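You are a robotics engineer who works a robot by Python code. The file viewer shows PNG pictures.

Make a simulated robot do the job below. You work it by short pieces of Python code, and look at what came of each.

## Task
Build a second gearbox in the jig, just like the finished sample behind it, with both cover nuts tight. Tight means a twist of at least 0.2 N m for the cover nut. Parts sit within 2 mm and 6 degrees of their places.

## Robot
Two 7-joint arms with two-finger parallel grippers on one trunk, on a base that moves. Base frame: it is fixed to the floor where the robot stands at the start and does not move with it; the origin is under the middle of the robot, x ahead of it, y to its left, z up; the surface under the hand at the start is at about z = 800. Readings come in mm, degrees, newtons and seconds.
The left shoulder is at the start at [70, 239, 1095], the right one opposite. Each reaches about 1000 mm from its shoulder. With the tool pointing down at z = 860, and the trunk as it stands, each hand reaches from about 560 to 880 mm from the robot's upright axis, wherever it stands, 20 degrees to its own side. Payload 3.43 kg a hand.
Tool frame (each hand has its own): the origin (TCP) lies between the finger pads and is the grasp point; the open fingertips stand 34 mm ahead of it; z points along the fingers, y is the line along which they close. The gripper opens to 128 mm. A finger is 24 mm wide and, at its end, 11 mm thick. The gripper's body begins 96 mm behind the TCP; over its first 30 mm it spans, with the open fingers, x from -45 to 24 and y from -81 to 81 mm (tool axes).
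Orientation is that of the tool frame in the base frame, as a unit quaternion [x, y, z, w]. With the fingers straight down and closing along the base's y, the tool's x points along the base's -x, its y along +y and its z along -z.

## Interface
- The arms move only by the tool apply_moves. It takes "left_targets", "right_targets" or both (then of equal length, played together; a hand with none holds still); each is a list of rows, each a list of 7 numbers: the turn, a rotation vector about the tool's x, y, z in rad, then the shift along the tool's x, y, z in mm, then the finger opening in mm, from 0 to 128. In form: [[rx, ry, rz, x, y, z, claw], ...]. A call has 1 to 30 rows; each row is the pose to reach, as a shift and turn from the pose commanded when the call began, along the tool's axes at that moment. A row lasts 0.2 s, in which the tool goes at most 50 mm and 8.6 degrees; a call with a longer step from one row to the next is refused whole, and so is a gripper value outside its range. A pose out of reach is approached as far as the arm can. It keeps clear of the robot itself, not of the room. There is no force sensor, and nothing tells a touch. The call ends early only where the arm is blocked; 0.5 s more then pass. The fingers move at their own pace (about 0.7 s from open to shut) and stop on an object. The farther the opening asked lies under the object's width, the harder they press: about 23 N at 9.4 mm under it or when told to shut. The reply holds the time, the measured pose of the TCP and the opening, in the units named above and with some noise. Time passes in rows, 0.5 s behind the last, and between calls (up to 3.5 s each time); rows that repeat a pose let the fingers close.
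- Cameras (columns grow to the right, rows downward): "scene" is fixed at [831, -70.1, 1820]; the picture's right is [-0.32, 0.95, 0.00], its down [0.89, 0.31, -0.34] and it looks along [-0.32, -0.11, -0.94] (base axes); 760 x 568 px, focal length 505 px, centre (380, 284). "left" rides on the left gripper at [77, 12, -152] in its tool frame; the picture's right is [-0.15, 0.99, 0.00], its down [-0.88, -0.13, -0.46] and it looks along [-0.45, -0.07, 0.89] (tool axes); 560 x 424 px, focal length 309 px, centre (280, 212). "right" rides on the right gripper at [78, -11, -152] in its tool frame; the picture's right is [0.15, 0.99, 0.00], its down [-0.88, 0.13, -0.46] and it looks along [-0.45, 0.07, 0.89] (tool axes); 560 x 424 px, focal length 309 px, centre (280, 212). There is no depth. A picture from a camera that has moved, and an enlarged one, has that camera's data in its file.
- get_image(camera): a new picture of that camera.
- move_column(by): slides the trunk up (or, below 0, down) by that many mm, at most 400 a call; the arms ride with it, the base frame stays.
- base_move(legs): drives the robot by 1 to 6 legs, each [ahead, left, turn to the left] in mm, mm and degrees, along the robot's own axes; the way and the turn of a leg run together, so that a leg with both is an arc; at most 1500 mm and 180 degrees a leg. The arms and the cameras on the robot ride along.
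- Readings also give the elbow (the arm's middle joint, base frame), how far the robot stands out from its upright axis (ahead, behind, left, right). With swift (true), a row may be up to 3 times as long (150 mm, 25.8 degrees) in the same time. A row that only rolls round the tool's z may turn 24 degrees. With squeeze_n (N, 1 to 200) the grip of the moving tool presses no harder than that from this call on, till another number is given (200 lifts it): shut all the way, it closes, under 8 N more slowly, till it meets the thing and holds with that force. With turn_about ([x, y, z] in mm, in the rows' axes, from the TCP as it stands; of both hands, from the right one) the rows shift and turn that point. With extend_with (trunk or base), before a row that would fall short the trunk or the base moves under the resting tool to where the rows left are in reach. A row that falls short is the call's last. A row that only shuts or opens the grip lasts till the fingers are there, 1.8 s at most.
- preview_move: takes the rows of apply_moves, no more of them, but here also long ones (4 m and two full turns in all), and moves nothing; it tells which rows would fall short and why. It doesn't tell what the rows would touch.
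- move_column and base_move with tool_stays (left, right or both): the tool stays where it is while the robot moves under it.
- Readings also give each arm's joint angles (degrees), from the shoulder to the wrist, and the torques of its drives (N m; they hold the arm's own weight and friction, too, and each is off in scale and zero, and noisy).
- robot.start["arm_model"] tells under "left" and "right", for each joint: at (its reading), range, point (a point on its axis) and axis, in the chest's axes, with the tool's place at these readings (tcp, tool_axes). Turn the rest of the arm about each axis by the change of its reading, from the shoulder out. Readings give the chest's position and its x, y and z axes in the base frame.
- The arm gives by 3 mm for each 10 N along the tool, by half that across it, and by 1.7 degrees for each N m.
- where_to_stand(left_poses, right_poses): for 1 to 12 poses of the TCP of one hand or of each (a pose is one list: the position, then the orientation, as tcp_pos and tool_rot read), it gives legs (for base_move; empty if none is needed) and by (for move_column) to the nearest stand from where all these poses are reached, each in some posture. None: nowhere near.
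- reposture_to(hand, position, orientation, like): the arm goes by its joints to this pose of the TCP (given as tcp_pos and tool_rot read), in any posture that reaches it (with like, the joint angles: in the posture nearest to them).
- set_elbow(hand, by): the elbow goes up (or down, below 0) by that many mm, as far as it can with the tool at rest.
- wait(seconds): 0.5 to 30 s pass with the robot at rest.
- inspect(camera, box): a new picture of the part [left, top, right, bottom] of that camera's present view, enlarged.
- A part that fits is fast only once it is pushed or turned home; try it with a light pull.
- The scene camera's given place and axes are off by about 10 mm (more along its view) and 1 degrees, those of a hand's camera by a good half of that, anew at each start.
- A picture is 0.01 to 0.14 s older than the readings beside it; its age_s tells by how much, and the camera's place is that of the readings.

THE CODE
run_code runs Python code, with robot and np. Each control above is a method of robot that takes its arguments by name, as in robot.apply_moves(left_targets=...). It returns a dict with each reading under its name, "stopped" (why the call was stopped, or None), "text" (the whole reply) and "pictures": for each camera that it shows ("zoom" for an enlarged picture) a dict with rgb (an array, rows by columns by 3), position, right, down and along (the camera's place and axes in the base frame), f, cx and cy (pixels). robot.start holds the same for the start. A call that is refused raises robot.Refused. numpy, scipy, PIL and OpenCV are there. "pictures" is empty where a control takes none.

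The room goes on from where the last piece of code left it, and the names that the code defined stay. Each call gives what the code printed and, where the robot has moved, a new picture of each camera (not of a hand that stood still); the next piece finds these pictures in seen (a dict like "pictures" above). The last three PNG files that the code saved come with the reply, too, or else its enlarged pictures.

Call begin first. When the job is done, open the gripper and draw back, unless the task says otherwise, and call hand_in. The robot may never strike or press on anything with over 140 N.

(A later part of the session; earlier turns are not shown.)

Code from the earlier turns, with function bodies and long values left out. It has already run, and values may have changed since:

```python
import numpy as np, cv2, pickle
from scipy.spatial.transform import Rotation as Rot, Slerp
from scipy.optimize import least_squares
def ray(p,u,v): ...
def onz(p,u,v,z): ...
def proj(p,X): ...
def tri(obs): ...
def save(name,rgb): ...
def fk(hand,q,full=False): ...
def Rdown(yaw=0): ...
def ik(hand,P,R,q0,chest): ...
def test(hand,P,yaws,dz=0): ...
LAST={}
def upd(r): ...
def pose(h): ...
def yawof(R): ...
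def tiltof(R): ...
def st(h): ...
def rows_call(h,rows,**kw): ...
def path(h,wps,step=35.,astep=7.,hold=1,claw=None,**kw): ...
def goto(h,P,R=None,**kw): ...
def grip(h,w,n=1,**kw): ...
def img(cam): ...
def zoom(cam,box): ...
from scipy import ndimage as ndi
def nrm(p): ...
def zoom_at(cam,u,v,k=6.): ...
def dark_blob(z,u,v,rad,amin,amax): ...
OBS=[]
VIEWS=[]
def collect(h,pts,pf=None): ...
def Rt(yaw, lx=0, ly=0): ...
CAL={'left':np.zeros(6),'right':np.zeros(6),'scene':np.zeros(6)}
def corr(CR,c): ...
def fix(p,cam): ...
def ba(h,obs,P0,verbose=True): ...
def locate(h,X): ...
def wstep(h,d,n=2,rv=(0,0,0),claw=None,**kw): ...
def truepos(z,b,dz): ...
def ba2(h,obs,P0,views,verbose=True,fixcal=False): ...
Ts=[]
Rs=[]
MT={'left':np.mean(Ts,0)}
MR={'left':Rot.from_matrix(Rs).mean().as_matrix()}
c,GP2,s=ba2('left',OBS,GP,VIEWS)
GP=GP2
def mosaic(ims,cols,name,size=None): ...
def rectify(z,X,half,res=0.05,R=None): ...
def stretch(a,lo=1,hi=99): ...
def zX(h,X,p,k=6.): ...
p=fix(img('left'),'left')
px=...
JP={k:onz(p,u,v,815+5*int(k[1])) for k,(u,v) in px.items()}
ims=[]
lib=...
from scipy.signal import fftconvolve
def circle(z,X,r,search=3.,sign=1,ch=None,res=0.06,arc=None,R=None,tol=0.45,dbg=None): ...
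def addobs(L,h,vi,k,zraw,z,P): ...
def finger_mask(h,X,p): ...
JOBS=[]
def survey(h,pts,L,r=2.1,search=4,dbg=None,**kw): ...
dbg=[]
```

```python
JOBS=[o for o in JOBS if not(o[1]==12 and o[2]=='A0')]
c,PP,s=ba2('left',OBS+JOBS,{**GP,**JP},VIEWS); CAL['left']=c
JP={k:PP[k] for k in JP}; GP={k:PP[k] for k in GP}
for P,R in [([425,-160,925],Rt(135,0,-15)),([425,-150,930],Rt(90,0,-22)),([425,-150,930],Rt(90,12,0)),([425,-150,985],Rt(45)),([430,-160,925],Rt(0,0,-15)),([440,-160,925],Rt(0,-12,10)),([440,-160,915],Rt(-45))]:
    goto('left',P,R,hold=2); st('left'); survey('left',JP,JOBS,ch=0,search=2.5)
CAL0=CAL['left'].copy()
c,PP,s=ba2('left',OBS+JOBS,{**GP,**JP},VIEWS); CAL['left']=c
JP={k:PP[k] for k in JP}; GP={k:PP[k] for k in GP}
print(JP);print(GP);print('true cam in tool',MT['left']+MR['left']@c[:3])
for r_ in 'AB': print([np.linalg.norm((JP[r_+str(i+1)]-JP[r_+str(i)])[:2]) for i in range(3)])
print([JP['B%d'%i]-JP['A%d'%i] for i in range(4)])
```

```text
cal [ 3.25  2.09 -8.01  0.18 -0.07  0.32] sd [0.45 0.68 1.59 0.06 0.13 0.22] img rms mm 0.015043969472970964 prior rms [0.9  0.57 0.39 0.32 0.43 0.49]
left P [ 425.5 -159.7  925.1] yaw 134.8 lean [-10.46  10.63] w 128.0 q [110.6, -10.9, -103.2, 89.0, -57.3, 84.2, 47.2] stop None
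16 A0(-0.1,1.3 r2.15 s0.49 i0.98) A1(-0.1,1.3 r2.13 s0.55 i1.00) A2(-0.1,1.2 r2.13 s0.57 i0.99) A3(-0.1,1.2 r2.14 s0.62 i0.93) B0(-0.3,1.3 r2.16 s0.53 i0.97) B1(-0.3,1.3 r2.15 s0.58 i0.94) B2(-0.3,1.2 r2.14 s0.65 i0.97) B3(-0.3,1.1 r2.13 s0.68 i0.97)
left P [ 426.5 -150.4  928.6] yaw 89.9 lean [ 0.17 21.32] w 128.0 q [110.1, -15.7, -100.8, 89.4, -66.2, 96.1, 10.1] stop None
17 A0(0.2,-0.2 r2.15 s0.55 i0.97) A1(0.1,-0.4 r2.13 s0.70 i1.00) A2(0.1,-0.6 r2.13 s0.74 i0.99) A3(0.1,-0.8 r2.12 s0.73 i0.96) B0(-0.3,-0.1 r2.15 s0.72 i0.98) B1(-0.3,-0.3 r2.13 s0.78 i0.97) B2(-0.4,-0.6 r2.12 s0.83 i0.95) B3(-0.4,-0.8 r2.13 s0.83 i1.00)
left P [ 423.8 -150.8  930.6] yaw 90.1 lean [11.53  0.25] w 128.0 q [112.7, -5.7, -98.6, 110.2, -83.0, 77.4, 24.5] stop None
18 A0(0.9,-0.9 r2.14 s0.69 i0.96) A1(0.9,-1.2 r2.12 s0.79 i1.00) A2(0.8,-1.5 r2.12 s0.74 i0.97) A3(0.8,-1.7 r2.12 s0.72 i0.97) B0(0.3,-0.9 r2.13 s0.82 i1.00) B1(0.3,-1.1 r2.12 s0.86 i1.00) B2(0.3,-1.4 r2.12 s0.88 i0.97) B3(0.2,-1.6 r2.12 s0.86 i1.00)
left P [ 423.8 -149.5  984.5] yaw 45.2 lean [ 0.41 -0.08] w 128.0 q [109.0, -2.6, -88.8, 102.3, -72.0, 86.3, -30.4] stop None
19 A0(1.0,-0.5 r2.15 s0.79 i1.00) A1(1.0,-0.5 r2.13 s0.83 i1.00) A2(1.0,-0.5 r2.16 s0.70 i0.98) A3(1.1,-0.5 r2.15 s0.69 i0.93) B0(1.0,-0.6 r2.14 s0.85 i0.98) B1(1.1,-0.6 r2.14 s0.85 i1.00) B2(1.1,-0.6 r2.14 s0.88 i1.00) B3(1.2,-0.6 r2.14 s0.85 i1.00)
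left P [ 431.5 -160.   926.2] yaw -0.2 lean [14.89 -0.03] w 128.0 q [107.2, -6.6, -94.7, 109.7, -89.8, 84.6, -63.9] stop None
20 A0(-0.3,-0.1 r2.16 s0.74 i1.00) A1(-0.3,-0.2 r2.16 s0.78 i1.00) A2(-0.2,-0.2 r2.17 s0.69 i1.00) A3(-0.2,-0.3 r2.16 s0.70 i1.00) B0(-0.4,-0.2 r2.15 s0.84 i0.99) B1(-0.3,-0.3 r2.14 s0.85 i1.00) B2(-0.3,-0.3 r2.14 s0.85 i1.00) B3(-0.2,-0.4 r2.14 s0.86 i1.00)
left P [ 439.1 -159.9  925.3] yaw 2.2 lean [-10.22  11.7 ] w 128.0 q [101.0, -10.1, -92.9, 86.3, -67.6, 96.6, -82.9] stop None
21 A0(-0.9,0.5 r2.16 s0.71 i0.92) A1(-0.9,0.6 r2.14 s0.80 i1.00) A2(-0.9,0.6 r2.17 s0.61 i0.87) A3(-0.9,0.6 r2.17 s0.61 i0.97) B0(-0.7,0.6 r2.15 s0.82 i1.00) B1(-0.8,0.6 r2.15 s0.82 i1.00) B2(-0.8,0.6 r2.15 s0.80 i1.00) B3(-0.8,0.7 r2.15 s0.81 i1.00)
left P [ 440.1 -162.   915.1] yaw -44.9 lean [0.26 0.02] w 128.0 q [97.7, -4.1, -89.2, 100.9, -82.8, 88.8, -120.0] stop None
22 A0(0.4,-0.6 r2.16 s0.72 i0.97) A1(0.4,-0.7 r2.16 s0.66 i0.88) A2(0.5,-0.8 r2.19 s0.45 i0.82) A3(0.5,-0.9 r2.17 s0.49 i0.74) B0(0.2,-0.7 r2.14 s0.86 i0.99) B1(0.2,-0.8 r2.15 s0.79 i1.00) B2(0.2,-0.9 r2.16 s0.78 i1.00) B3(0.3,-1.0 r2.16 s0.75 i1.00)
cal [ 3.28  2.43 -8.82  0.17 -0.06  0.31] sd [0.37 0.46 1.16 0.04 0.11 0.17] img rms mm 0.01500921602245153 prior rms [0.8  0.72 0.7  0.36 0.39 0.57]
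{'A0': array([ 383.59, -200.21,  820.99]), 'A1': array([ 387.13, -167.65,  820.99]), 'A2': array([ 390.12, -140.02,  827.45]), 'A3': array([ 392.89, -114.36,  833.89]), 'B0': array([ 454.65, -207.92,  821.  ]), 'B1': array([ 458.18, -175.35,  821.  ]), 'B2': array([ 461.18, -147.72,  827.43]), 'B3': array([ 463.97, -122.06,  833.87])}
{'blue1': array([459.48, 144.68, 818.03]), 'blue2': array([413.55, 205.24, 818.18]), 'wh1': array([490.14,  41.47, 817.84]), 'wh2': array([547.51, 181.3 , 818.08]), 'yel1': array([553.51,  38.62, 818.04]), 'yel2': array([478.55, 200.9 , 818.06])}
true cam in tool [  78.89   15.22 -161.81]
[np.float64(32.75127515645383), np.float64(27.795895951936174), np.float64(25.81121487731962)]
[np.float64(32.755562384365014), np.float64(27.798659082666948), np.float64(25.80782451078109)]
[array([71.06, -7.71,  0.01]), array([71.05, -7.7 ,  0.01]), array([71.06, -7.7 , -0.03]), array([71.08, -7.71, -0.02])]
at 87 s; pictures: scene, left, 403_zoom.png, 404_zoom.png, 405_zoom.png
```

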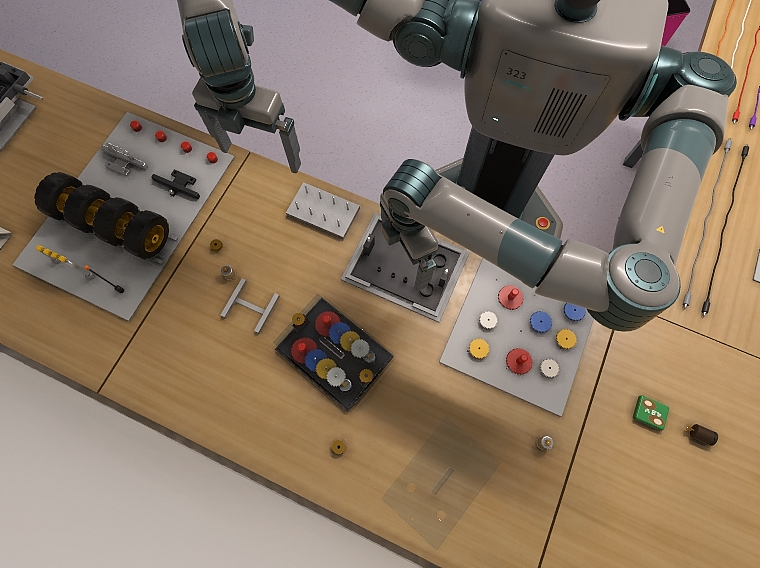

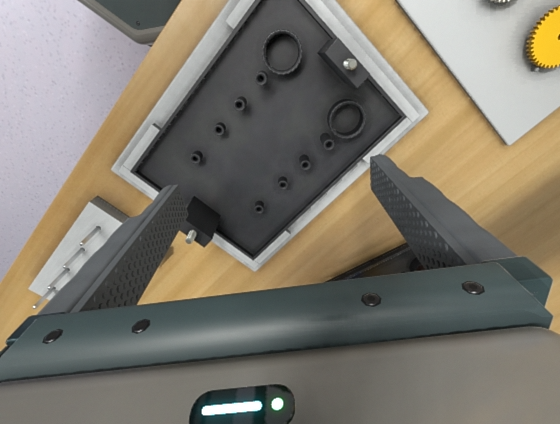

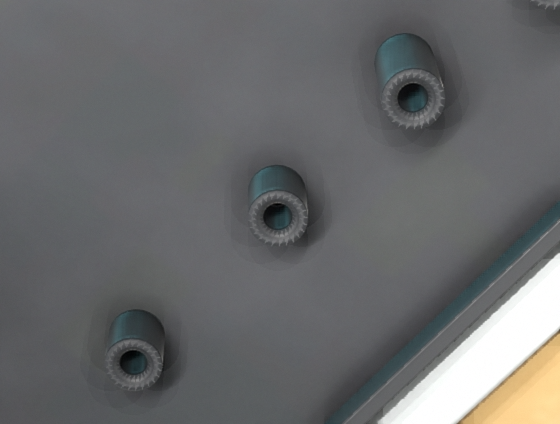

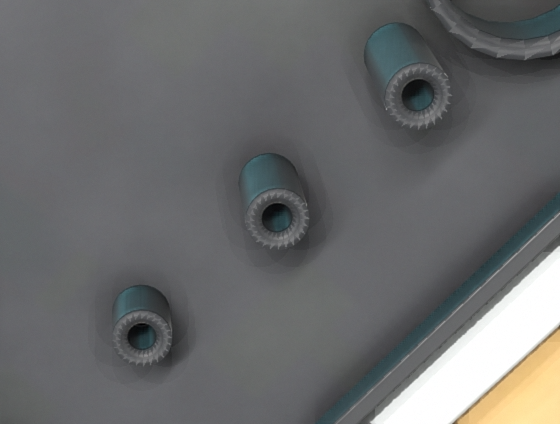

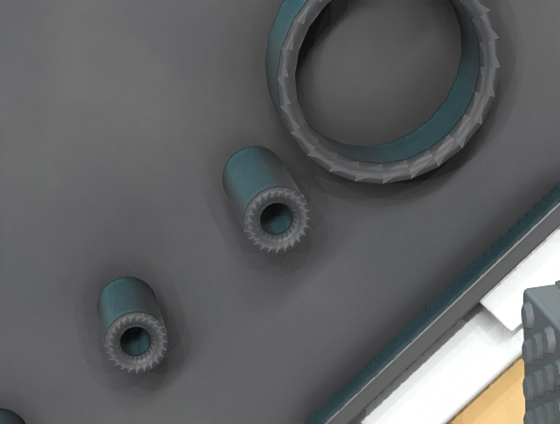

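```python
path('left',[([440,-160,950],Rt(-45)),([560,20,950],Rt(0))]); st('left')
def camtool(h,z):
    """the picture with its camera expressed in the tool frame"""
    q=dict(z); R=MR[h]@Rot.from_rotvec(np.radians(CAL[h][3:6])).as_matrix()
    q.update(position=MT[h]+MR[h]@CAL[h][:3],right=R[:,0],down=R[:,1],along=R[:,2]); return q
FZ={}
ims=[]
for w in [128,70,20]:
    grip('left',w,2); p=camtool('left',img('left')); ww=LAST['left_gripper_width']
    for s_ in (-1,1):
        u,v=proj(p,[0,s_*ww/2,34]); z=camtool('left',zoom_at('left',u,v)); FZ[w,s_]=(z,ww)
        o=z['rgb'].copy()
        for x in (-12,-8,0,8,12):
            a=proj(z,[x,s_*ww/2,34]); cv2.circle(o,(int(a[0]),int(a[1])),2,(255,0,0),-1)
        ims.append(o)
    print(ww)
mosaic(ims,2,'m.png')
```

```text
left P [562.2  22.4 948.8] yaw -0.1 lean [-0.23 -0.11] w 128.0 q [100.8, 19.8, -90.0, 101.1, -79.2, 91.3, -98.7] stop None
128.0
70.5
20.3
at 92 s; pictures: scene, left, m.png
```

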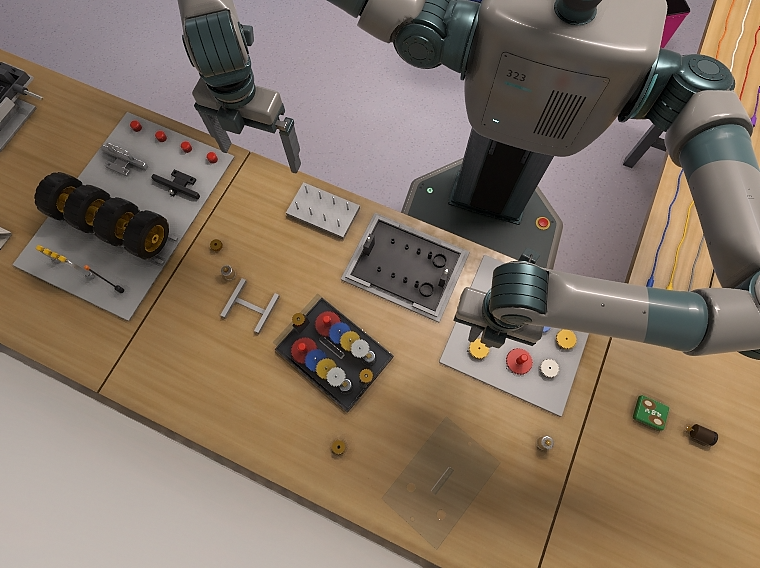

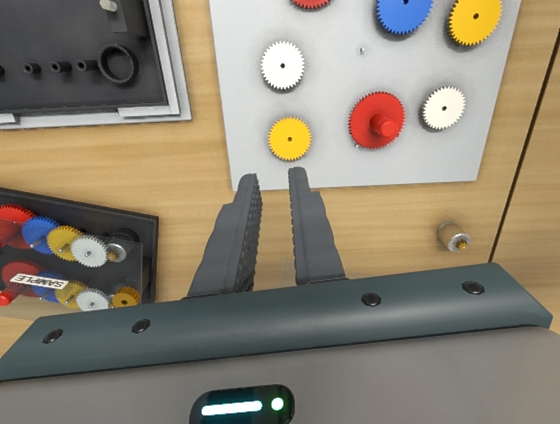

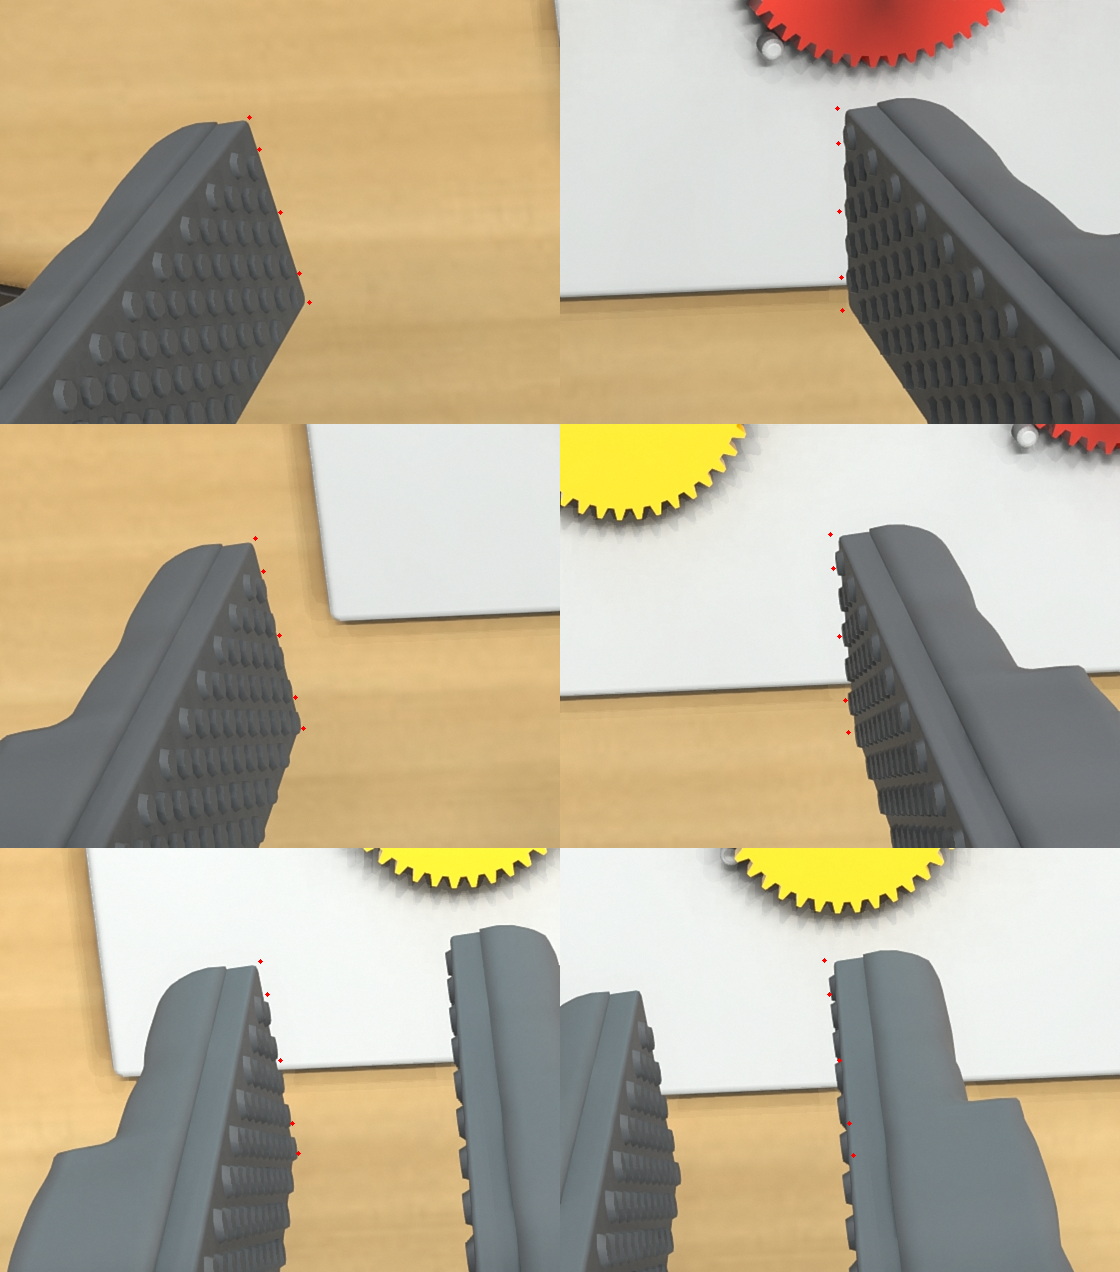

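```python
def tipfit(FZ,pp):
    for s_ in (-1,1):
        obs=[]
        for w,(u,v) in pp[s_].items():
            z,ww=FZ[w,s_]; q=dict(z); q['position']=z['position']-[0,s_*ww/2,0]; obs.append((q,u+.5,v+.5))
        print(s_,tri(obs))
tipfit(FZ,{-1:{128:(247.5,121),70:(252.5,119),20:(256,118)},1:{128:(286,110),70:(280,113),20:(275,114)}})
# scale check: rescale housing to 33/28/26/72 and see what the camera fit does
grip('left',128,2)
path('left',[([590,-120,985],Rt(0)),([590,-215,975],Rt(-20,0,-30))]); st('left')
```

```text
-1 (array([11.19, -0.65, 34.87]), [np.float64(0.02639369155316929), np.float64(0.052301428305988384), np.float64(0.03043177845746668)])
1 (array([11.36,  1.1 , 34.57]), [np.float64(0.05541788623529899), np.float64(0.05753653383833716), np.float64(0.004645079969764408)])
left P [ 588.4 -215.3  976.5] yaw -19.6 lean [ 27.19 -10.1 ] w 128.1 q [105.7, -5.5, -94.0, 92.1, -104.8, 77.7, -98.6] stop None
at 96 s; pictures: scene, left
```

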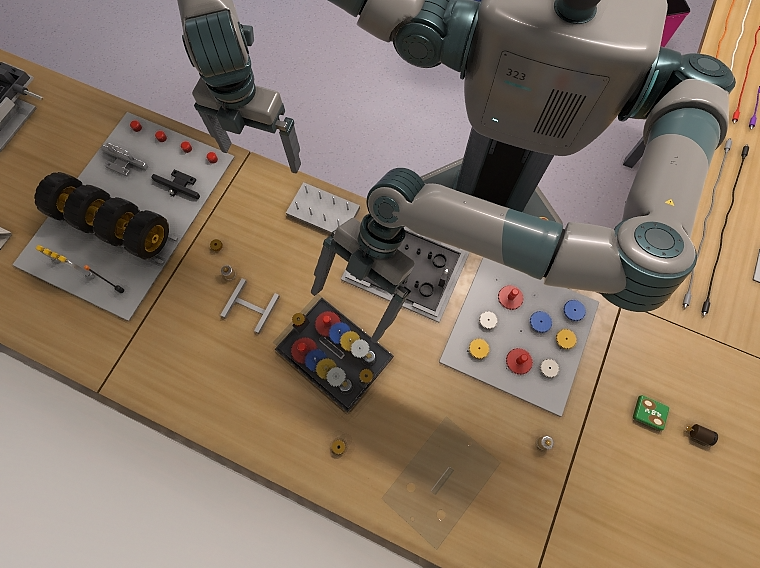

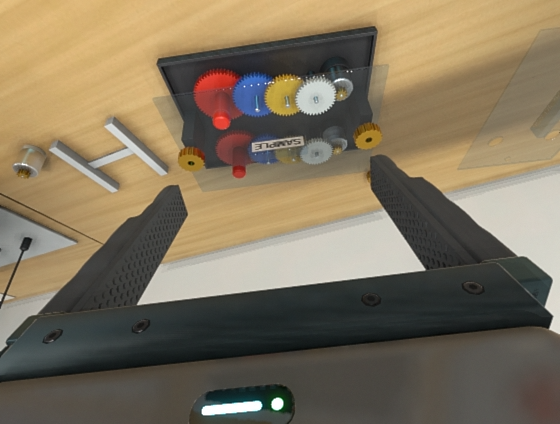

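```python
SV=[fix(zoom('left',[170,45,290,136]),'left'),fix(zoom('left',[270,45,390,136]),'left')]
pr=robot.preview_move(left_targets=[[0,np.radians(-25),0,0,0,0,128]]); print(pr['text'][:300])
goto('left',[545,-190,925],Rt(-20,0,-55)); st('left')
p=fix(img('left'),'left'); print(p['position'])
for X in [[610,-255,835],[630,-180,835]]:
    SV.append(zX('left',X,p,4.5))
mosaic([s['rgb'] for s in SV],2,'m.png')
```

```text
every row is in reach
left P [ 545.9 -189.5  924.8] yaw -20.4 lean [ 44.15 -16.14] w 128.1 q [103.0, -5.1, -106.4, 116.7, -140.4, 85.0, -67.6] stop None
[ 383.79 -113.8   953.41]
at 97 s; pictures: scene, left, m.png
```

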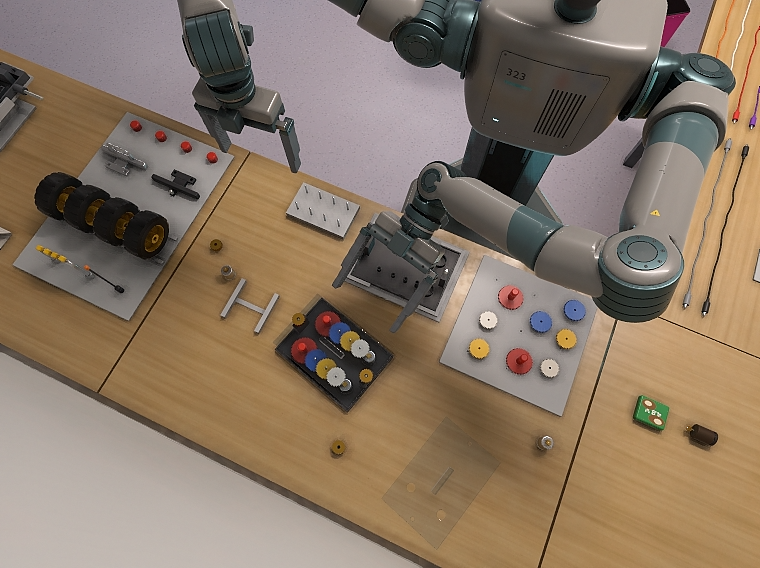

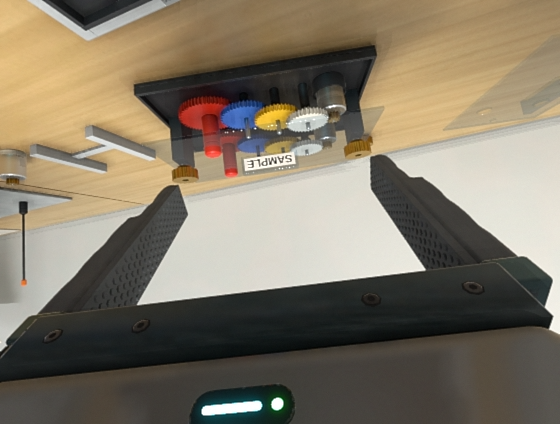

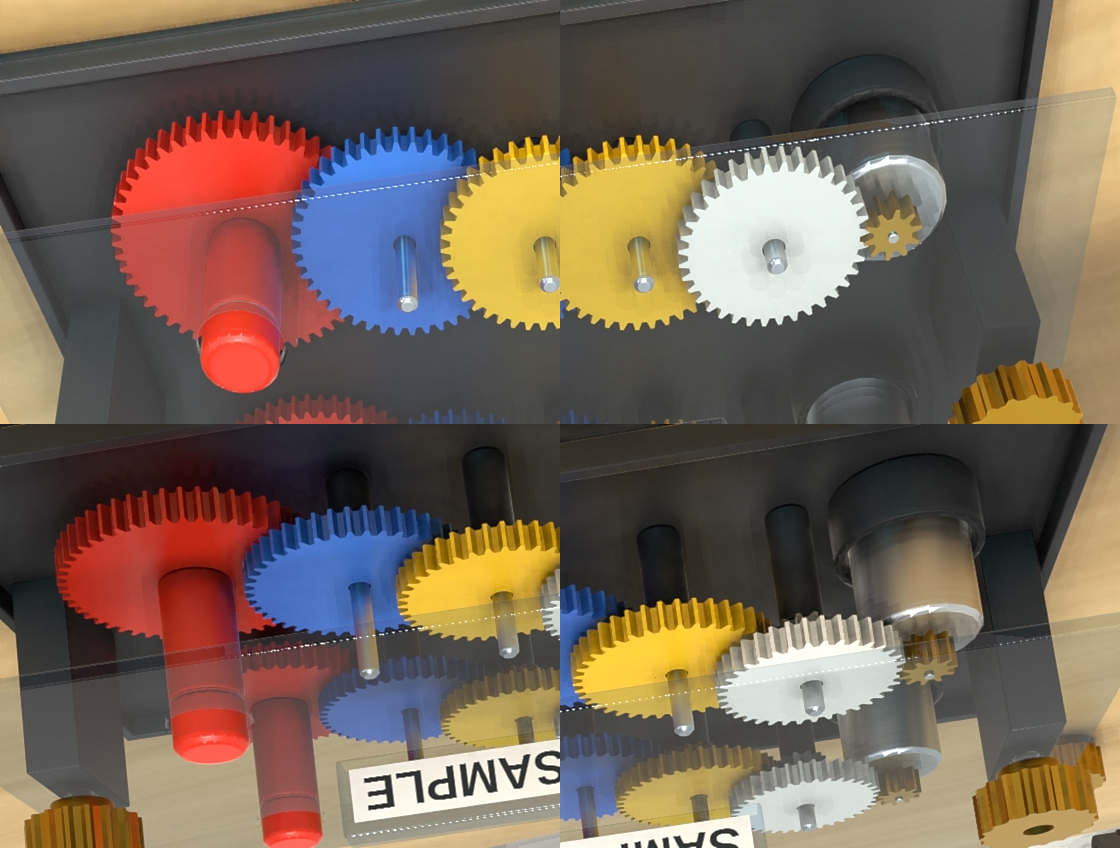

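```python
for k,(i,a,j,b) in {'bluepin':(0,(408,303),2,(369,251)),'bluetop':(0,(404,243),2,(360,163)),'yelpin':(1,(84,285),3,(124,308)),'yeltop':(1,(79,244),3,(118,250)),'whpin':(1,(217,265),3,(254,288)),'whtop':(1,(213,247),3,(251,262)),'motshaft':(1,(333,238),3,(369,253)),'redtop':(0,(240,361),2,(212,325)),'cover corner':(1,(551,92),3,(600,185))}.items():
    print(k,tri([(SV[i],*a),(SV[j],*b)]))
path('left',[([545,-150,990],Rt(-20,0,-25)),([520,120,1000],Rt(0))]); st('left')
r=upd(robot.set_elbow(hand='right',by=-120)); st('right'); print(r['right_elbow'])
```

```text
bluepin (array([ 614.6 , -238.03,  846.65]), [np.float64(0.4012076945937456), np.float64(0.40120769459376454)])
bluetop (array([ 614.8 , -238.07,  828.1 ]), [np.float64(0.1622420847490735), np.float64(0.16224208474909937)])
yelpin (array([ 625.18, -212.34,  846.47]), [np.float64(0.2962475436793805), np.float64(0.2962475436793559)])
yeltop (array([ 624.92, -212.  ,  834.54]), [np.float64(0.15931117808950734), np.float64(0.15931117808934986)])
whpin (array([ 634.1 , -188.22,  846.55]), [np.float64(0.31958633972509926), np.float64(0.319586339725124)])
whtop (array([ 634.08, -188.14,  841.19]), [np.float64(0.21799385298371754), np.float64(0.21799385298378773)])
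motshaft (array([ 642.92, -166.93,  842.74]), [np.float64(0.21907498554056765), np.float64(0.2190749855404898)])
redtop (array([ 602.43, -268.33,  857.08]), [np.float64(0.3118860655152391), np.float64(0.31188606551506987)])
cover corner (array([ 629.06, -123.53,  848.88]), [np.float64(0.42724596427684197), np.float64(0.4272459642768178)])
left P [519.1 118.1 999.7] yaw 0.1 lean [-0.    0.23] w 128.1 q [109.8, 32.9, -92.5, 112.8, -71.7, 91.4, -100.0] stop None
right P [ 387.6 -461.7 1050.5] yaw -0.1 lean [-0.23  0.11] w 128.1 q [-50.8, 98.5, 81.7, 123.0, -67.5, 111.9, -134.5] stop None
[148.5, -658.8, 1151.6]
at 103 s; pictures: scene, left
```

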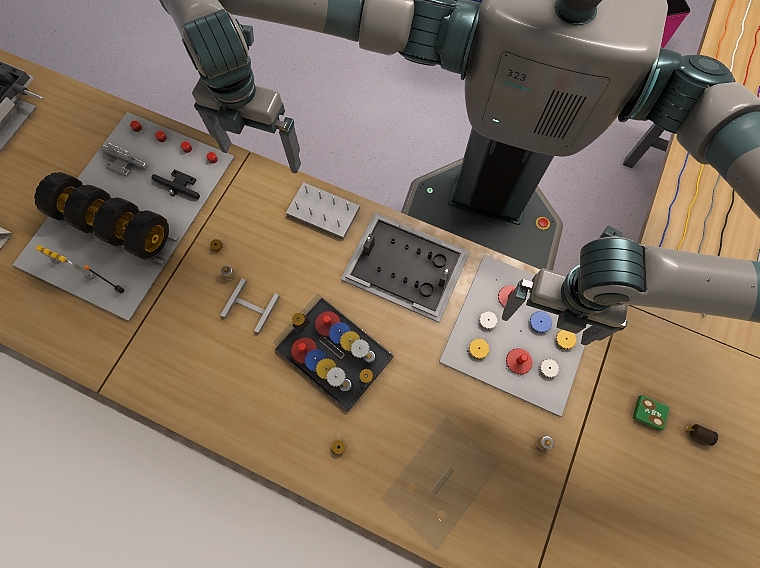

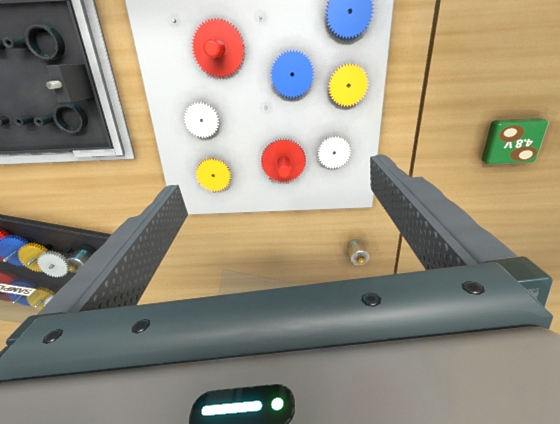

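```python
chest=np.array(LAST['chest position']); qr=np.array(LAST['right_joint angles'])
Pt=np.array([450,-440,1040.])
qt,e=ik('right',Pt,Rdown(0),np.array([105,40,-88,120,-72,95,-90.]),chest); print(qt,e)
for s in np.linspace(0,1,9):
    P,R,pts=fk('right',qr+(qt-qr)*s,True); print(round(s,2),P+chest,R[:,2],pts[3]+chest)
```

```text
[ 109.99   73.99  -83.76  116.1   -72.86  110.14 -134.49] 0.0005388521443940475
0.0 [ 383.82 -459.04 1055.05] [ 0. -0. -1.] [ 146.35 -657.23 1153.23]
0.12 [ 372.71 -483.02 1051.61] [ 0.01  0.01 -1.  ] [ 118.36 -662.1  1147.86]
0.25 [ 366.43 -497.49 1039.97] [ 0.01  0.05 -1.  ] [ 101.16 -665.53 1130.14]
0.38 [ 368.76 -500.22 1024.39] [ 0.01  0.11 -0.99] [  98.96 -666.92 1107.31]
0.5 [ 380.35 -491.81 1010.65] [ 0.01  0.15 -0.99] [ 112.16 -665.9  1087.73]
0.62 [ 398.63 -475.64 1003.76] [-0.    0.17 -0.98] [ 137.21 -662.42 1079.02]
0.75 [ 419.16 -457.24 1006.38] [-0.01  0.16 -0.99] [ 167.31 -656.74 1086.34]
0.88 [ 437.48 -443.26 1018.79] [-0.01  0.1  -1.  ] [ 193.94 -649.41 1111.18]
1.0 [ 450. -440. 1040.] [-0. -0. -1.] [ 208.61 -641.18 1151.03]
at 103 s; pictures: none, as the robot has not moved
```

```python
r=upd(robot.reposture_to(hand='right',position=[450,-440,1040],orientation=[0,1,0,0],like=[float(x) for x in qt])); st('right')
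goto('right',[400,-370,960],Rt(0)); st('right'); print(LAST['right_elbow'],LAST['chest position'])
z=zoom('right',[180,20,400,187])
```

```text
right P [ 451.1 -441.5 1037.9] yaw -0.2 lean [0.   0.11] w 128.1 q [-67.5, 106.3, 95.2, 116.0, -71.8, 110.8, -134.0] stop None
right P [ 400.5 -370.4  961.3] yaw 0.3 lean [0. 0.] w 128.1 q [-49.9, 107.0, 64.7, 134.2, -73.0, 91.9, -121.3] stop None
[195.8, -642.3, 1176.9] [4.6, -1.5, 1090.1]
at 114 s; pictures: scene, right, 437_zoom.png
```

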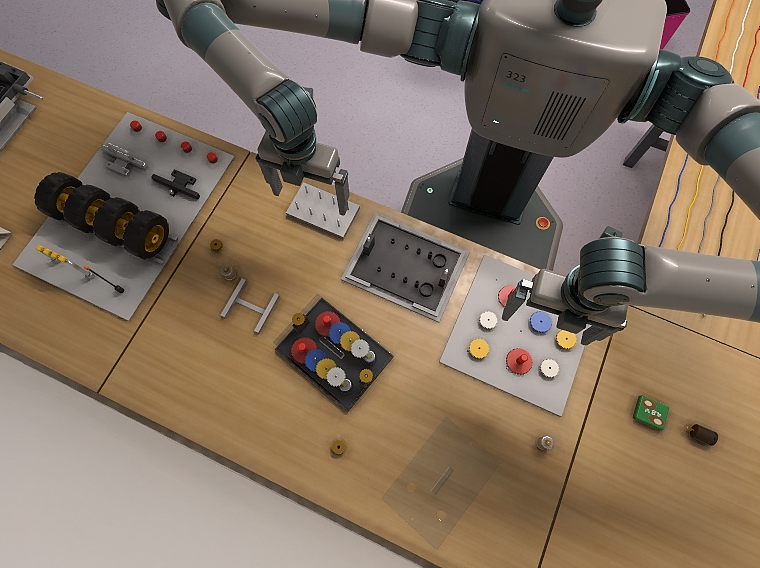

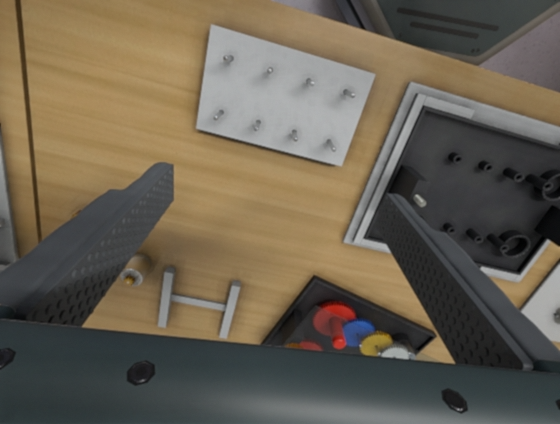

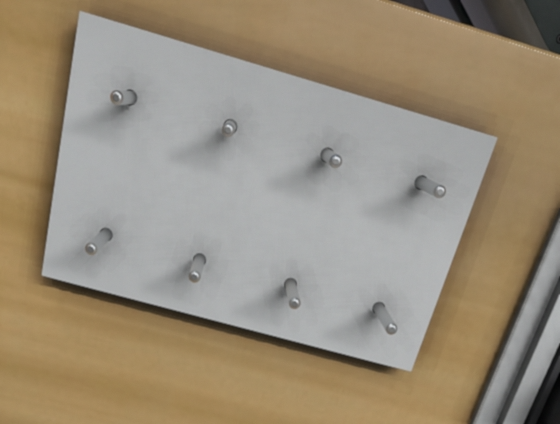

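```python
chest=np.array(LAST['chest position']); qr=np.array(LAST['right_joint angles'])
Pt=np.array([470,-260,1000.])
qt,e=ik('right',Pt,Rdown(0),np.array([105,45,-90,120,-74,92,-105.]),chest); print(qt,e)
for s in np.linspace(0,1,9):
    P,R,pts=fk('right',qr+(qt-qr)*s,True); print(round(s,2),P+chest,R[:,2],pts[3]+chest)
try:
    r=upd(robot.reposture_to(hand='right',position=list(map(float,Pt)),orientation=[0,1,0,0],like=[float(x) for x in qt])); st('right'); print(r['text'][:400])
except robot.Refused as e: print('refused',e)
```

```text
[ 108.78   53.89  -88.72  123.94  -71.31   97.26 -108.61] 2.142466227610667e-05
0.0 [ 398.69 -368.45  965.71] [ 0.01 -0.   -1.  ] [ 197.22 -639.5  1180.68]
0.12 [ 384.7  -412.01  968.8 ] [ 0.02  0.03 -1.  ] [ 140.71 -655.7  1167.4 ]
0.25 [ 375.31 -429.77  957.78] [ 0.03  0.12 -0.99] [ 107.23 -665.12 1128.63]
0.38 [ 378.97 -420.41  941.04] [ 0.04  0.23 -0.97] [ 105.96 -666.72 1080.12]
0.5 [ 395.67 -388.63  929.83] [ 0.02  0.33 -0.94] [ 137.24 -660.08 1040.18]
0.62 [ 418.46 -344.13  931.19] [-0.01  0.37 -0.93] [ 192.31 -645.47 1024.98]
0.75 [ 439.69 -299.61  945.18] [-0.05  0.33 -0.94] [ 255.58 -623.81 1044.41]
0.88 [ 456.38 -268.08  968.34] [-0.05  0.2  -0.98] [ 308.62 -596.54 1099.62]
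1.0 [ 470. -260. 1000.] [-0. -0. -1.] [ 334.57 -565.31 1183.06]
right P [ 469.3 -259.7 1000.1] yaw -0.1 lean [0.11 0.23] w 128.1 q [106.0, 53.8, -84.8, 124.7, -72.0, 99.1, -107.1] stop None
time_s: 121.8
left_tcp_pos: [519.0, 119.6, 998.3]
left_tool_rot: [-0.001, 1.0, 0.002, 0.0]
left_gripper_width: 128.1
left_joint angles: [109.7, 32.8, -92.3, 112.9, -71.7, 91.6, -99.8]
left_joint torques: [24.49, -1.4, 9.65, -4.36, -0.08, 0.14, -0.26]
left_elbow: [423.3, 444.0, 1219.6]
right_tcp_pos: [469.3, -259.7, 1000.1]
right_tool_rot: [0.001, 1.0, 0.002, 0.001]
right_gripper_width: 128.1
right
at 122 s; pictures: scene, right
```

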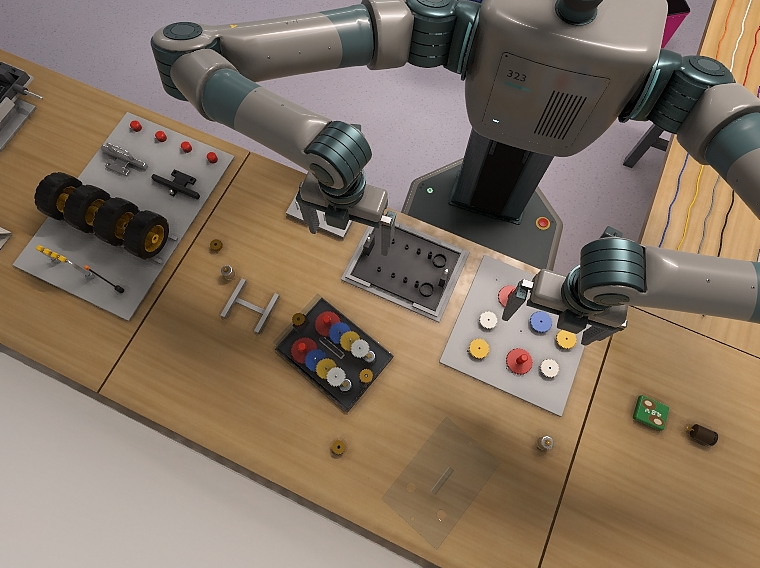

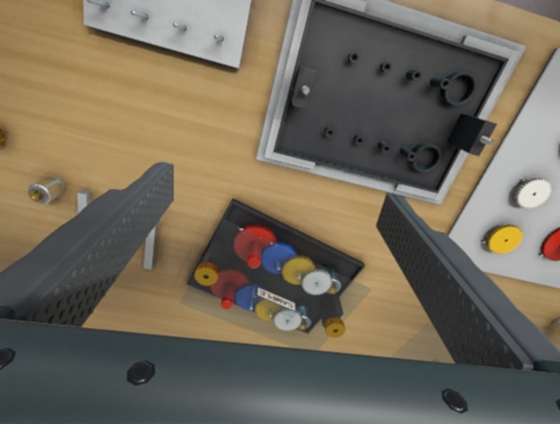

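```python
goto('right',[440,-170,930],Rt(0),hold=2); st('right')
praw=img('right'); P,R=pose('right'); C,Rc=nrm(praw); MT['right']=np.array([78.,-11.5,-152.5]); MR['right']=R.T@Rc
ROBS=[]; dbg=[]; v0=len(VIEWS)
survey('right',JP,ROBS,ch=0,search=9,dbg=dbg)
mosaic(dbg,4,'m.png',(250,250))
```

```text
right P [ 440.4 -170.   929.3] yaw -0.2 lean [-0.   -0.11] w 128.1 q [100.4, 42.7, -88.5, 132.0, -78.8, 91.4, -90.4] stop None
23 A0(-0.0,-2.2 r1.93 s0.83 i0.42) A1(0.7,-1.2 r2.25 s0.85 i0.74) A2(0.7,0.1 r2.28 s0.72 i0.79) A3(0.7,1.4 r2.26 s0.65 i0.85) B0(4.1,-3.0 r2.26 s0.78 i1.00) B1(4.1,-1.5 r2.25 s0.80 i0.97) B2(4.2,-0.1 r2.25 s0.83 i1.00) B3(4.3,1.3 r2.24 s0.78 i0.98)
at 123 s; pictures: scene, right, m.png
```

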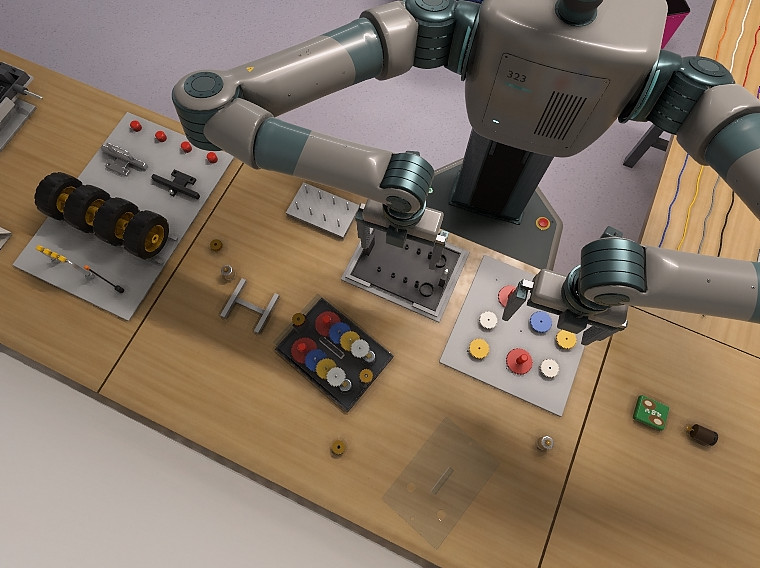

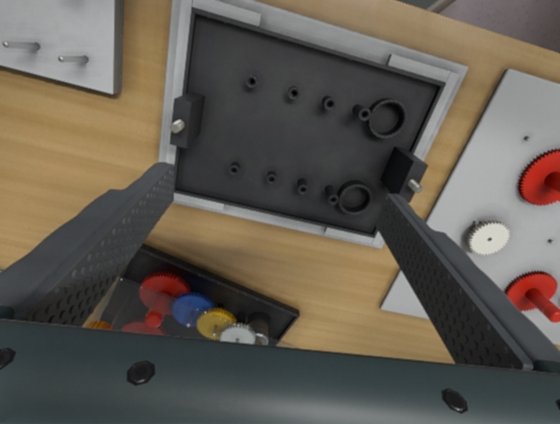

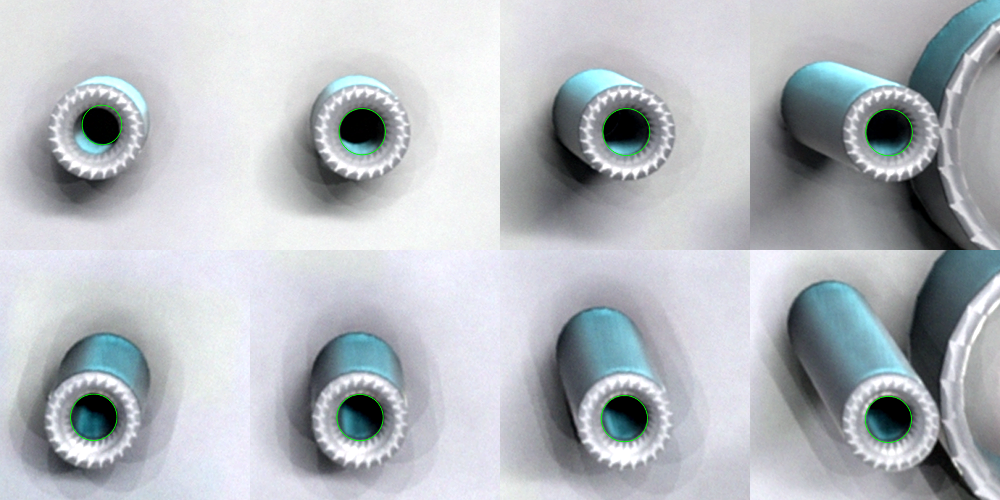

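```python
lib=r'''
def ba3(obs,P0,views,fixP=(),verbose=True,hs=('left','right')):
    from scipy.sparse import lil_matrix
    keys=sorted({o[2] for o in obs}); vis=sorted({o[1] for o in obs}); nk=len(keys); hv={o[1]:o[0] for o in obs}
    x0=np.r_[CAL['left'],CAL['right'],np.concatenate([P0[k] for k in keys]),np.zeros(6*len(vis))]
    off=[];C0=[];R0=[]
    for vi in vis:
        h=hv[vi]; p,(P,R)=views[vi]; C,Rc=nrm(p); off.append((P+Rc@MR[h].T@MT[h])-C); C0.append(C);R0.append(Rc)
    off=np.array(off);C0=np.array(C0);R0=np.array(R0); hi=np.array([int(hv[v]=='right') for v in vis])
    iv=np.array([vis.index(o[1]) for o in obs]); ik_=np.array([keys.index(o[2]) for o in obs]); ab=np.array([o[4:6] for o in obs])
    fx=[i for i,k in enumerate(keys) if k in fixP]; Pa=np.array([P0[k] for k in keys])
    def res(x):
        cal=x[:12].reshape(2,6); Pp=x[12:12+3*nk].reshape(-1,3); V=x[12+3*nk:].reshape(-1,6)
        c=cal[hi]; C=C0+np.einsum('nij,nj->ni',R0,c[:,:3])+V[:,:3]
        R=Rot.from_rotvec(np.radians(V[:,3:])).as_matrix()@R0@Rot.from_rotvec(np.radians(c[:,3:])).as_matrix()
        X=np.einsum('nji,nj->ni',R[iv],Pp[ik_]-C[iv])
        e=(X[:,:2]-ab*X[:,2:])/0.05
        pr=np.c_[(V[:,:3]-off/2)/0.5,V[:,3:]/0.05]
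        cp=np.array([cal[i]/[8,8,12,1,1,1] if h in hs else (cal[i]-CAL[h])/0.001 for i,h in enumerate(['left','right'])])
        return np.r_[e.ravel(),pr.ravel(),cp.ravel(),((Pp[fx]-Pa[fx])/0.002).ravel()]
    s=least_squares(res,x0,loss='soft_l1',f_scale=2.5)
    n=2*len(obs); sd=np.sqrt(np.diag(np.linalg.pinv(s.jac.T@s.jac)))
    if verbose:
        print('calL',s.x[:6],'sd',sd[:6]);print('calR',s.x[6:12],'sd',sd[6:12])
        print('img rms mm %.3f max %.2f'%(0.05*np.sqrt(np.mean(s.fun[:n]**2)),0.05*abs(s.fun[:n]).max()),'prior rms',np.sqrt(np.mean(s.fun[n:n+6*len(vis)].reshape(-1,6)**2,0)))
    return s.x[:6],s.x[6:12],{k:s.x[12+3*i:15+3*i] for i,k in enumerate(keys)},s
NOTEAL=lambda im: 2.2*im[...,0]-1.2*im[...,1]
'''
open('/workdir/lib8.py','w').write(lib); exec(lib)
_,c,_,s=ba3(ROBS,JP,VIEWS,fixP=JP,hs=('right',)); CAL['right']=c
ROBS=[]
for P,R in [([440,-170,930],Rt(0)),([430,-160,915],Rt(40)),([430,-160,915],Rt(-45)),([425,-160,920],Rt(-90)),([425,-160,915],Rt(-135)),([410,-160,920],Rt(-178)),([425,-160,930],Rt(-135,0,-18)),([425,-160,930],Rt(-90,14,0)),([425,-170,990],Rt(-60)),([450,-260,930],Rt(0)),([460,-160,930],Rt(0,-12,-15)),([500,-150,930],Rt(0))]:
    goto('right',P,R,hold=2); st('right'); survey('right',JP,ROBS,ch=NOTEAL,search=4)
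Ts=[];Rs=[]
for p,(P,R) in VIEWS[v0:]:
    C,Rc=nrm(p); Ts.append(R.T@(C-P)); Rs.append(R.T@Rc)
MT['right']=np.mean(Ts,0); MR['right']=Rot.from_matrix(Rs).mean().as_matrix()
Ts=[];Rs=[]
for p,(P,R) in VIEWS[:v0]:
    C,Rc=nrm(p); Ts.append(R.T@(C-P)); Rs.append(R.T@Rc)
MT['left']=np.mean(Ts,0); MR['left']=Rot.from_matrix(Rs).mean().as_matrix(); print(MT)
cl,cr,PP,s=ba3(OBS+JOBS+ROBS,{**GP,**JP},VIEWS); CAL['left']=cl; CAL['right']=cr
JP={k:PP[k] for k in JP}; GP={k:PP[k] for k in GP}; print(JP)
print([np.linalg.norm((JP['A'+str(i+1)]-JP['A'+str(i)])[:2]) for i in range(3)],np.linalg.norm(JP['B0']-JP['A0']))
for h in ['left','right']: print(h,MT[h]+MR[h]@CAL[h][:3])
```

```text
calL [ 3.28  2.43 -8.82  0.17 -0.06  0.31] sd [0. 0. 0. 0. 0. 0.]
calR [-1.53 -3.37 10.99  0.38  0.42  0.31] sd [0.87 1.02 0.52 0.2  0.16 0.07]
img rms mm 0.011 max 0.03 prior rms [0.   0.01 0.04 0.02 0.02 0.  ]
right P [ 440.1 -171.   931.8] yaw 0.5 lean [ 0.   -0.23] w 128.1 q [100.4, 42.7, -88.3, 132.0, -78.6, 91.5, -90.9] stop None
24 A0(1.5,-0.3 r2.15 s0.85 i0.95) A1(1.5,-0.3 r2.13 s0.89 i1.00) A2(1.5,-0.3 r2.15 s0.76 i0.93) A3(1.6,-0.4 r2.14 s0.75 i0.93) B0(1.4,-0.4 r2.14 s0.90 i0.98) B1(1.5,-0.4 r2.12 s0.92 i1.00) B2(1.5,-0.5 r2.12 s0.92 i0.97) B3(1.6,-0.5 r2.12 s0.90 i0.99)
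right P [ 428.6 -156.9  913.7] yaw 39.8 lean [-0.18 -0.19] w 128.1 q [96.5, 40.8, -86.6, 133.9, -81.2, 92.2, -126.5] stop None
25 A0(0.4,0.2 r2.18 s0.72 i0.79) A1(0.4,0.4 r2.17 s0.78 i0.94) A2(0.4,0.6 r2.18 s0.73 i0.91) A3(0.5,0.8 r2.15 s0.79 i0.92) B0(0.8,0.1 r2.16 s0.88 i1.00) B1(0.9,0.3 r2.15 s0.91 i1.00) B2(0.9,0.5 r2.14 s0.94 i0.98) B3(1.0,0.7 r2.13 s0.92 i1.00)
right P [ 430.6 -161.   914. ] yaw -44.9 lean [-0.06  0.15] w 128.1 q [101.1, 41.7, -91.7, 133.8, -80.3, 88.2, -43.4] stop None
26 A0(0.7,-1.2 r2.16 s0.86 i0.98) A1(0.8,-1.0 r2.18 s0.84 i0.99) A2(0.9,-0.8 r2.21 s0.72 i1.00) A3(1.0,-0.6 r2.21 s0.66 i0.98) B0(1.1,-1.4 r2.14 s0.93 i0.99) B1(1.3,-1.2 r2.15 s0.91 i1.00) B2(1.4,-1.0 r2.15 s0.91 i1.00) B3(1.5,-0.9 r2.15 s0.91 i1.00)
right P [ 425.3 -161.   919.2] yaw -89.8 lean [-0.16  0.16] w 128.1 q [103.4, 41.6, -93.4, 134.4, -79.0, 86.7, 1.9] stop None
27 A0(0.3,-2.4 r2.14 s0.89 i0.96) A1(0.4,-2.3 r2.14 s0.90 i1.00) A2(0.4,-2.2 r2.19 s0.66 i0.84) A3(0.5,-2.2 r2.20 s0.55 i0.72) B0(0.4,-2.7 r2.13 s0.95 i1.00) B1(0.5,-2.6 r2.15 s0.91 i0.99) B2(0.6,-2.5 r2.16 s0.88 i0.99) B3(0.6,-2.4 r2.17 s0.84 i0.97)
right P [ 425.  -160.6  915.9] yaw -135.2 lean [0.42 0.17] w 128.1 q [105.8, 41.3, -96.9, 135.1, -79.7, 84.1, 47.8] stop None
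28 A0(-0.8,-3.1 r2.13 s0.85 i0.94) A1(-0.7,-3.0 r2.13 s0.84 i0.97) A2(-0.6,-2.9 r2.14 s0.69 i0.96) A3(-0.6,-2.8 r2.16 s0.54 i0.93) B0(-0.6,-3.1 r2.13 s0.91 i0.99) B1(-0.6,-3.1 r2.14 s0.87 i1.00) B2(-0.5,-3.0 r2.16 s0.77 i0.93) B3(-0.5,-2.9 r2.17 s0.67 i0.97)
right P [ 409.9 -160.3  922.3] yaw -178.1 lean [ 0.   -0.11] w 128.1 q [108.8, 41.0, -98.8, 137.1, -77.8, 82.2, 92.2] stop None
29 A0(-0.7,-1.4 r2.14 s0.75 i0.97) A1(-0.6,-1.3 r2.14 s0.70 i0.99) A2(-0.5,-1.3 r2.15 s0.57 i0.99) A3(-0.5,-1.3 r2.15 s0.53 i0.96) B0(-0.6,-1.4 r2.15 s0.80 i0.93) B1(-0.6,-1.4 r2.16 s0.74 i0.93) B2(-0.6,-1.4 r2.19 s0.65 i0.88) B3(-0.5,-1.4 r2.20 s0.51 i0.90)
right P [ 425.4 -159.5  928.7] yaw -134.8 lean [-12.94 -12.48] w 128.1 q [105.1, 32.5, -97.6, 123.1, -66.3, 96.6, 44.0] stop None
30 A0(-1.1,-2.2 r2.13 s0.90 i0.93) A1(-1.1,-2.0 r2.13 s0.85 i0.98) A2(-1.0,-1.8 r2.14 s0.76 i0.93) A3(-1.0,-1.7 r2.15 s0.67 i0.97) B0(-0.6,-2.2 r2.14 s0.94 i0.99) B1(-0.6,-2.0 r2.15 s0.90 i0.99) B2(-0.6,-1.8 r2.15 s0.84 i0.97) B3(-0.6,-1.7 r2.18 s0.68 i0.93)
right P [ 425.1 -159.8  930.9] yaw -90.0 lean [-13.6   -0.24] w 128.1 q [97.7, 40.1, -87.3, 124.8, -67.4, 94.1, -4.2] stop None
31 A0(0.4,-1.1 r2.12 s0.90 i0.97) A1(0.4,-1.0 r2.13 s0.88 i0.99) A2(0.4,-0.9 r2.15 s0.73 i0.95) A3(0.4,-0.9 r2.16 s0.62 i0.91) B0(0.6,-1.1 r2.13 s0.94 i0.96) B1(0.6,-1.0 r2.13 s0.91 i0.99) B2(0.6,-1.0 r2.15 s0.85 i0.97) B3(0.6,-0.9 r2.18 s0.74 i1.00)
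right P [ 425.7 -170.4  989.7] yaw -60.0 lean [-0.08  0.31] w 128.1 q [103.1, 42.4, -79.8, 131.5, -70.2, 97.4, -28.7] stop None
32 A0(0.7,-2.9 r2.15 s0.89 i1.00) A1(0.7,-2.8 r2.13 s0.91 i1.00) A2(0.7,-2.7 r2.15 s0.85 i1.00) A3(0.8,-2.6 r2.14 s0.82 i0.97) B0(1.0,-3.1 r2.14 s0.92 i0.94) B1(1.0,-2.9 r2.14 s0.92 i1.00) B2(1.1,-2.8 r2.14 s0.92 i0.98) B3(1.1,-2.7 r2.14 s0.91 i1.00)
right P [ 447.9 -259.6  930.1] yaw 0.3 lean [ 0.23 -0.23] w 128.1 q [91.2, 55.5, -77.3, 131.9, -80.8, 99.8, -103.0] stop None
33 A0(0.5,-2.5 r2.15 s0.79 i0.93) A1(0.5,-2.4 r2.13 s0.86 i0.96) A2(0.5,-2.4 r2.14 s0.85 i0.88) A3(0.5,-2.3 r2.13 s0.83 i0.97) B0(0.7,-2.5 r2.14 s0.90 i0.97) B1(0.7,-2.4 r2.13 s0.93 i0.97) B3(0.8,-2.2 r2.12 s0.91 i0.98)
right P [ 462.  -161.6  929.4] yaw -3.3 lean [14.76 11.53] w 128.1 q [89.7, 48.7, -76.3, 140.0, -95.2, 87.4, -87.0] stop None
34 A1(0.7,-0.0 r2.15 s0.81 i1.00) A2(0.8,0.1 r2.17 s0.75 i0.94) A3(0.9,0.2 r2.15 s0.78 i0.95) B0(0.8,-0.3 r2.14 s0.89 i1.00) B1(0.9,-0.2 r2.14 s0.91 i1.00) B2(1.1,-0.1 r2.14 s0.93 i0.97) B3(1.2,0.0 r2.14 s0.89 i0.98)
right P [ 502.2 -150.6  930.7] yaw -0.2 lean [-0.23  0.  ] w 128.1 q [92.9, 37.7, -80.4, 120.5, -82.3, 98.6, -96.2] stop None
35 A3(2.1,-0.0 r2.18 s0.48 i0.91) B0(1.8,-0.3 r2.17 s0.85 i1.00) B1(2.0,-0.3 r2.16 s0.86 i1.00) B2(2.1,-0.3 r2.18 s0.80 i0.97) B3(2.1,-0.3 r2.18 s0.75 i0.97)
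{'left': array([  77.67,   11.75, -152.46]), 'right': array([  77.32,  -11.73, -152.6 ])}
calL [  3.52   2.75 -10.67   0.17  -0.12   0.39] sd [0.25 0.36 0.8  0.03 0.06 0.09]
calR [-1.18 -4.06  9.59  0.49  0.36  0.3 ] sd [0.26 0.39 0.76 0.04 0.06 0.09]
img rms mm 0.014 max 0.05 prior rms [0.78 0.76 0.73 0.37 0.38 0.89]
{'A0': array([ 383.17, -200.69,  820.4 ]), 'A1': array([ 386.79, -167.86,  820.4 ]), 'A2': array([ 389.85, -140.  ,  826.92]), 'A3': array([ 392.7 , -114.13,  833.4 ]), 'B0': array([ 454.81, -208.58,  820.37]), 'B1': array([ 458.42, -175.75,  820.39]), 'B2': array([ 461.49, -147.89,  826.89]), 'B3': array([ 464.34, -122.03,  833.4 ])}
[np.float64(33.02640327646631), np.float64(28.024024734582394), np.float64(26.025899859445726)] 72.07598047165104
left [  79.55   15.58 -163.21]
right [  76.39  -12.79 -142.21]
at 146 s; pictures: scene, right, 565_zoom.png, 566_zoom.png, 567_zoom.png
```

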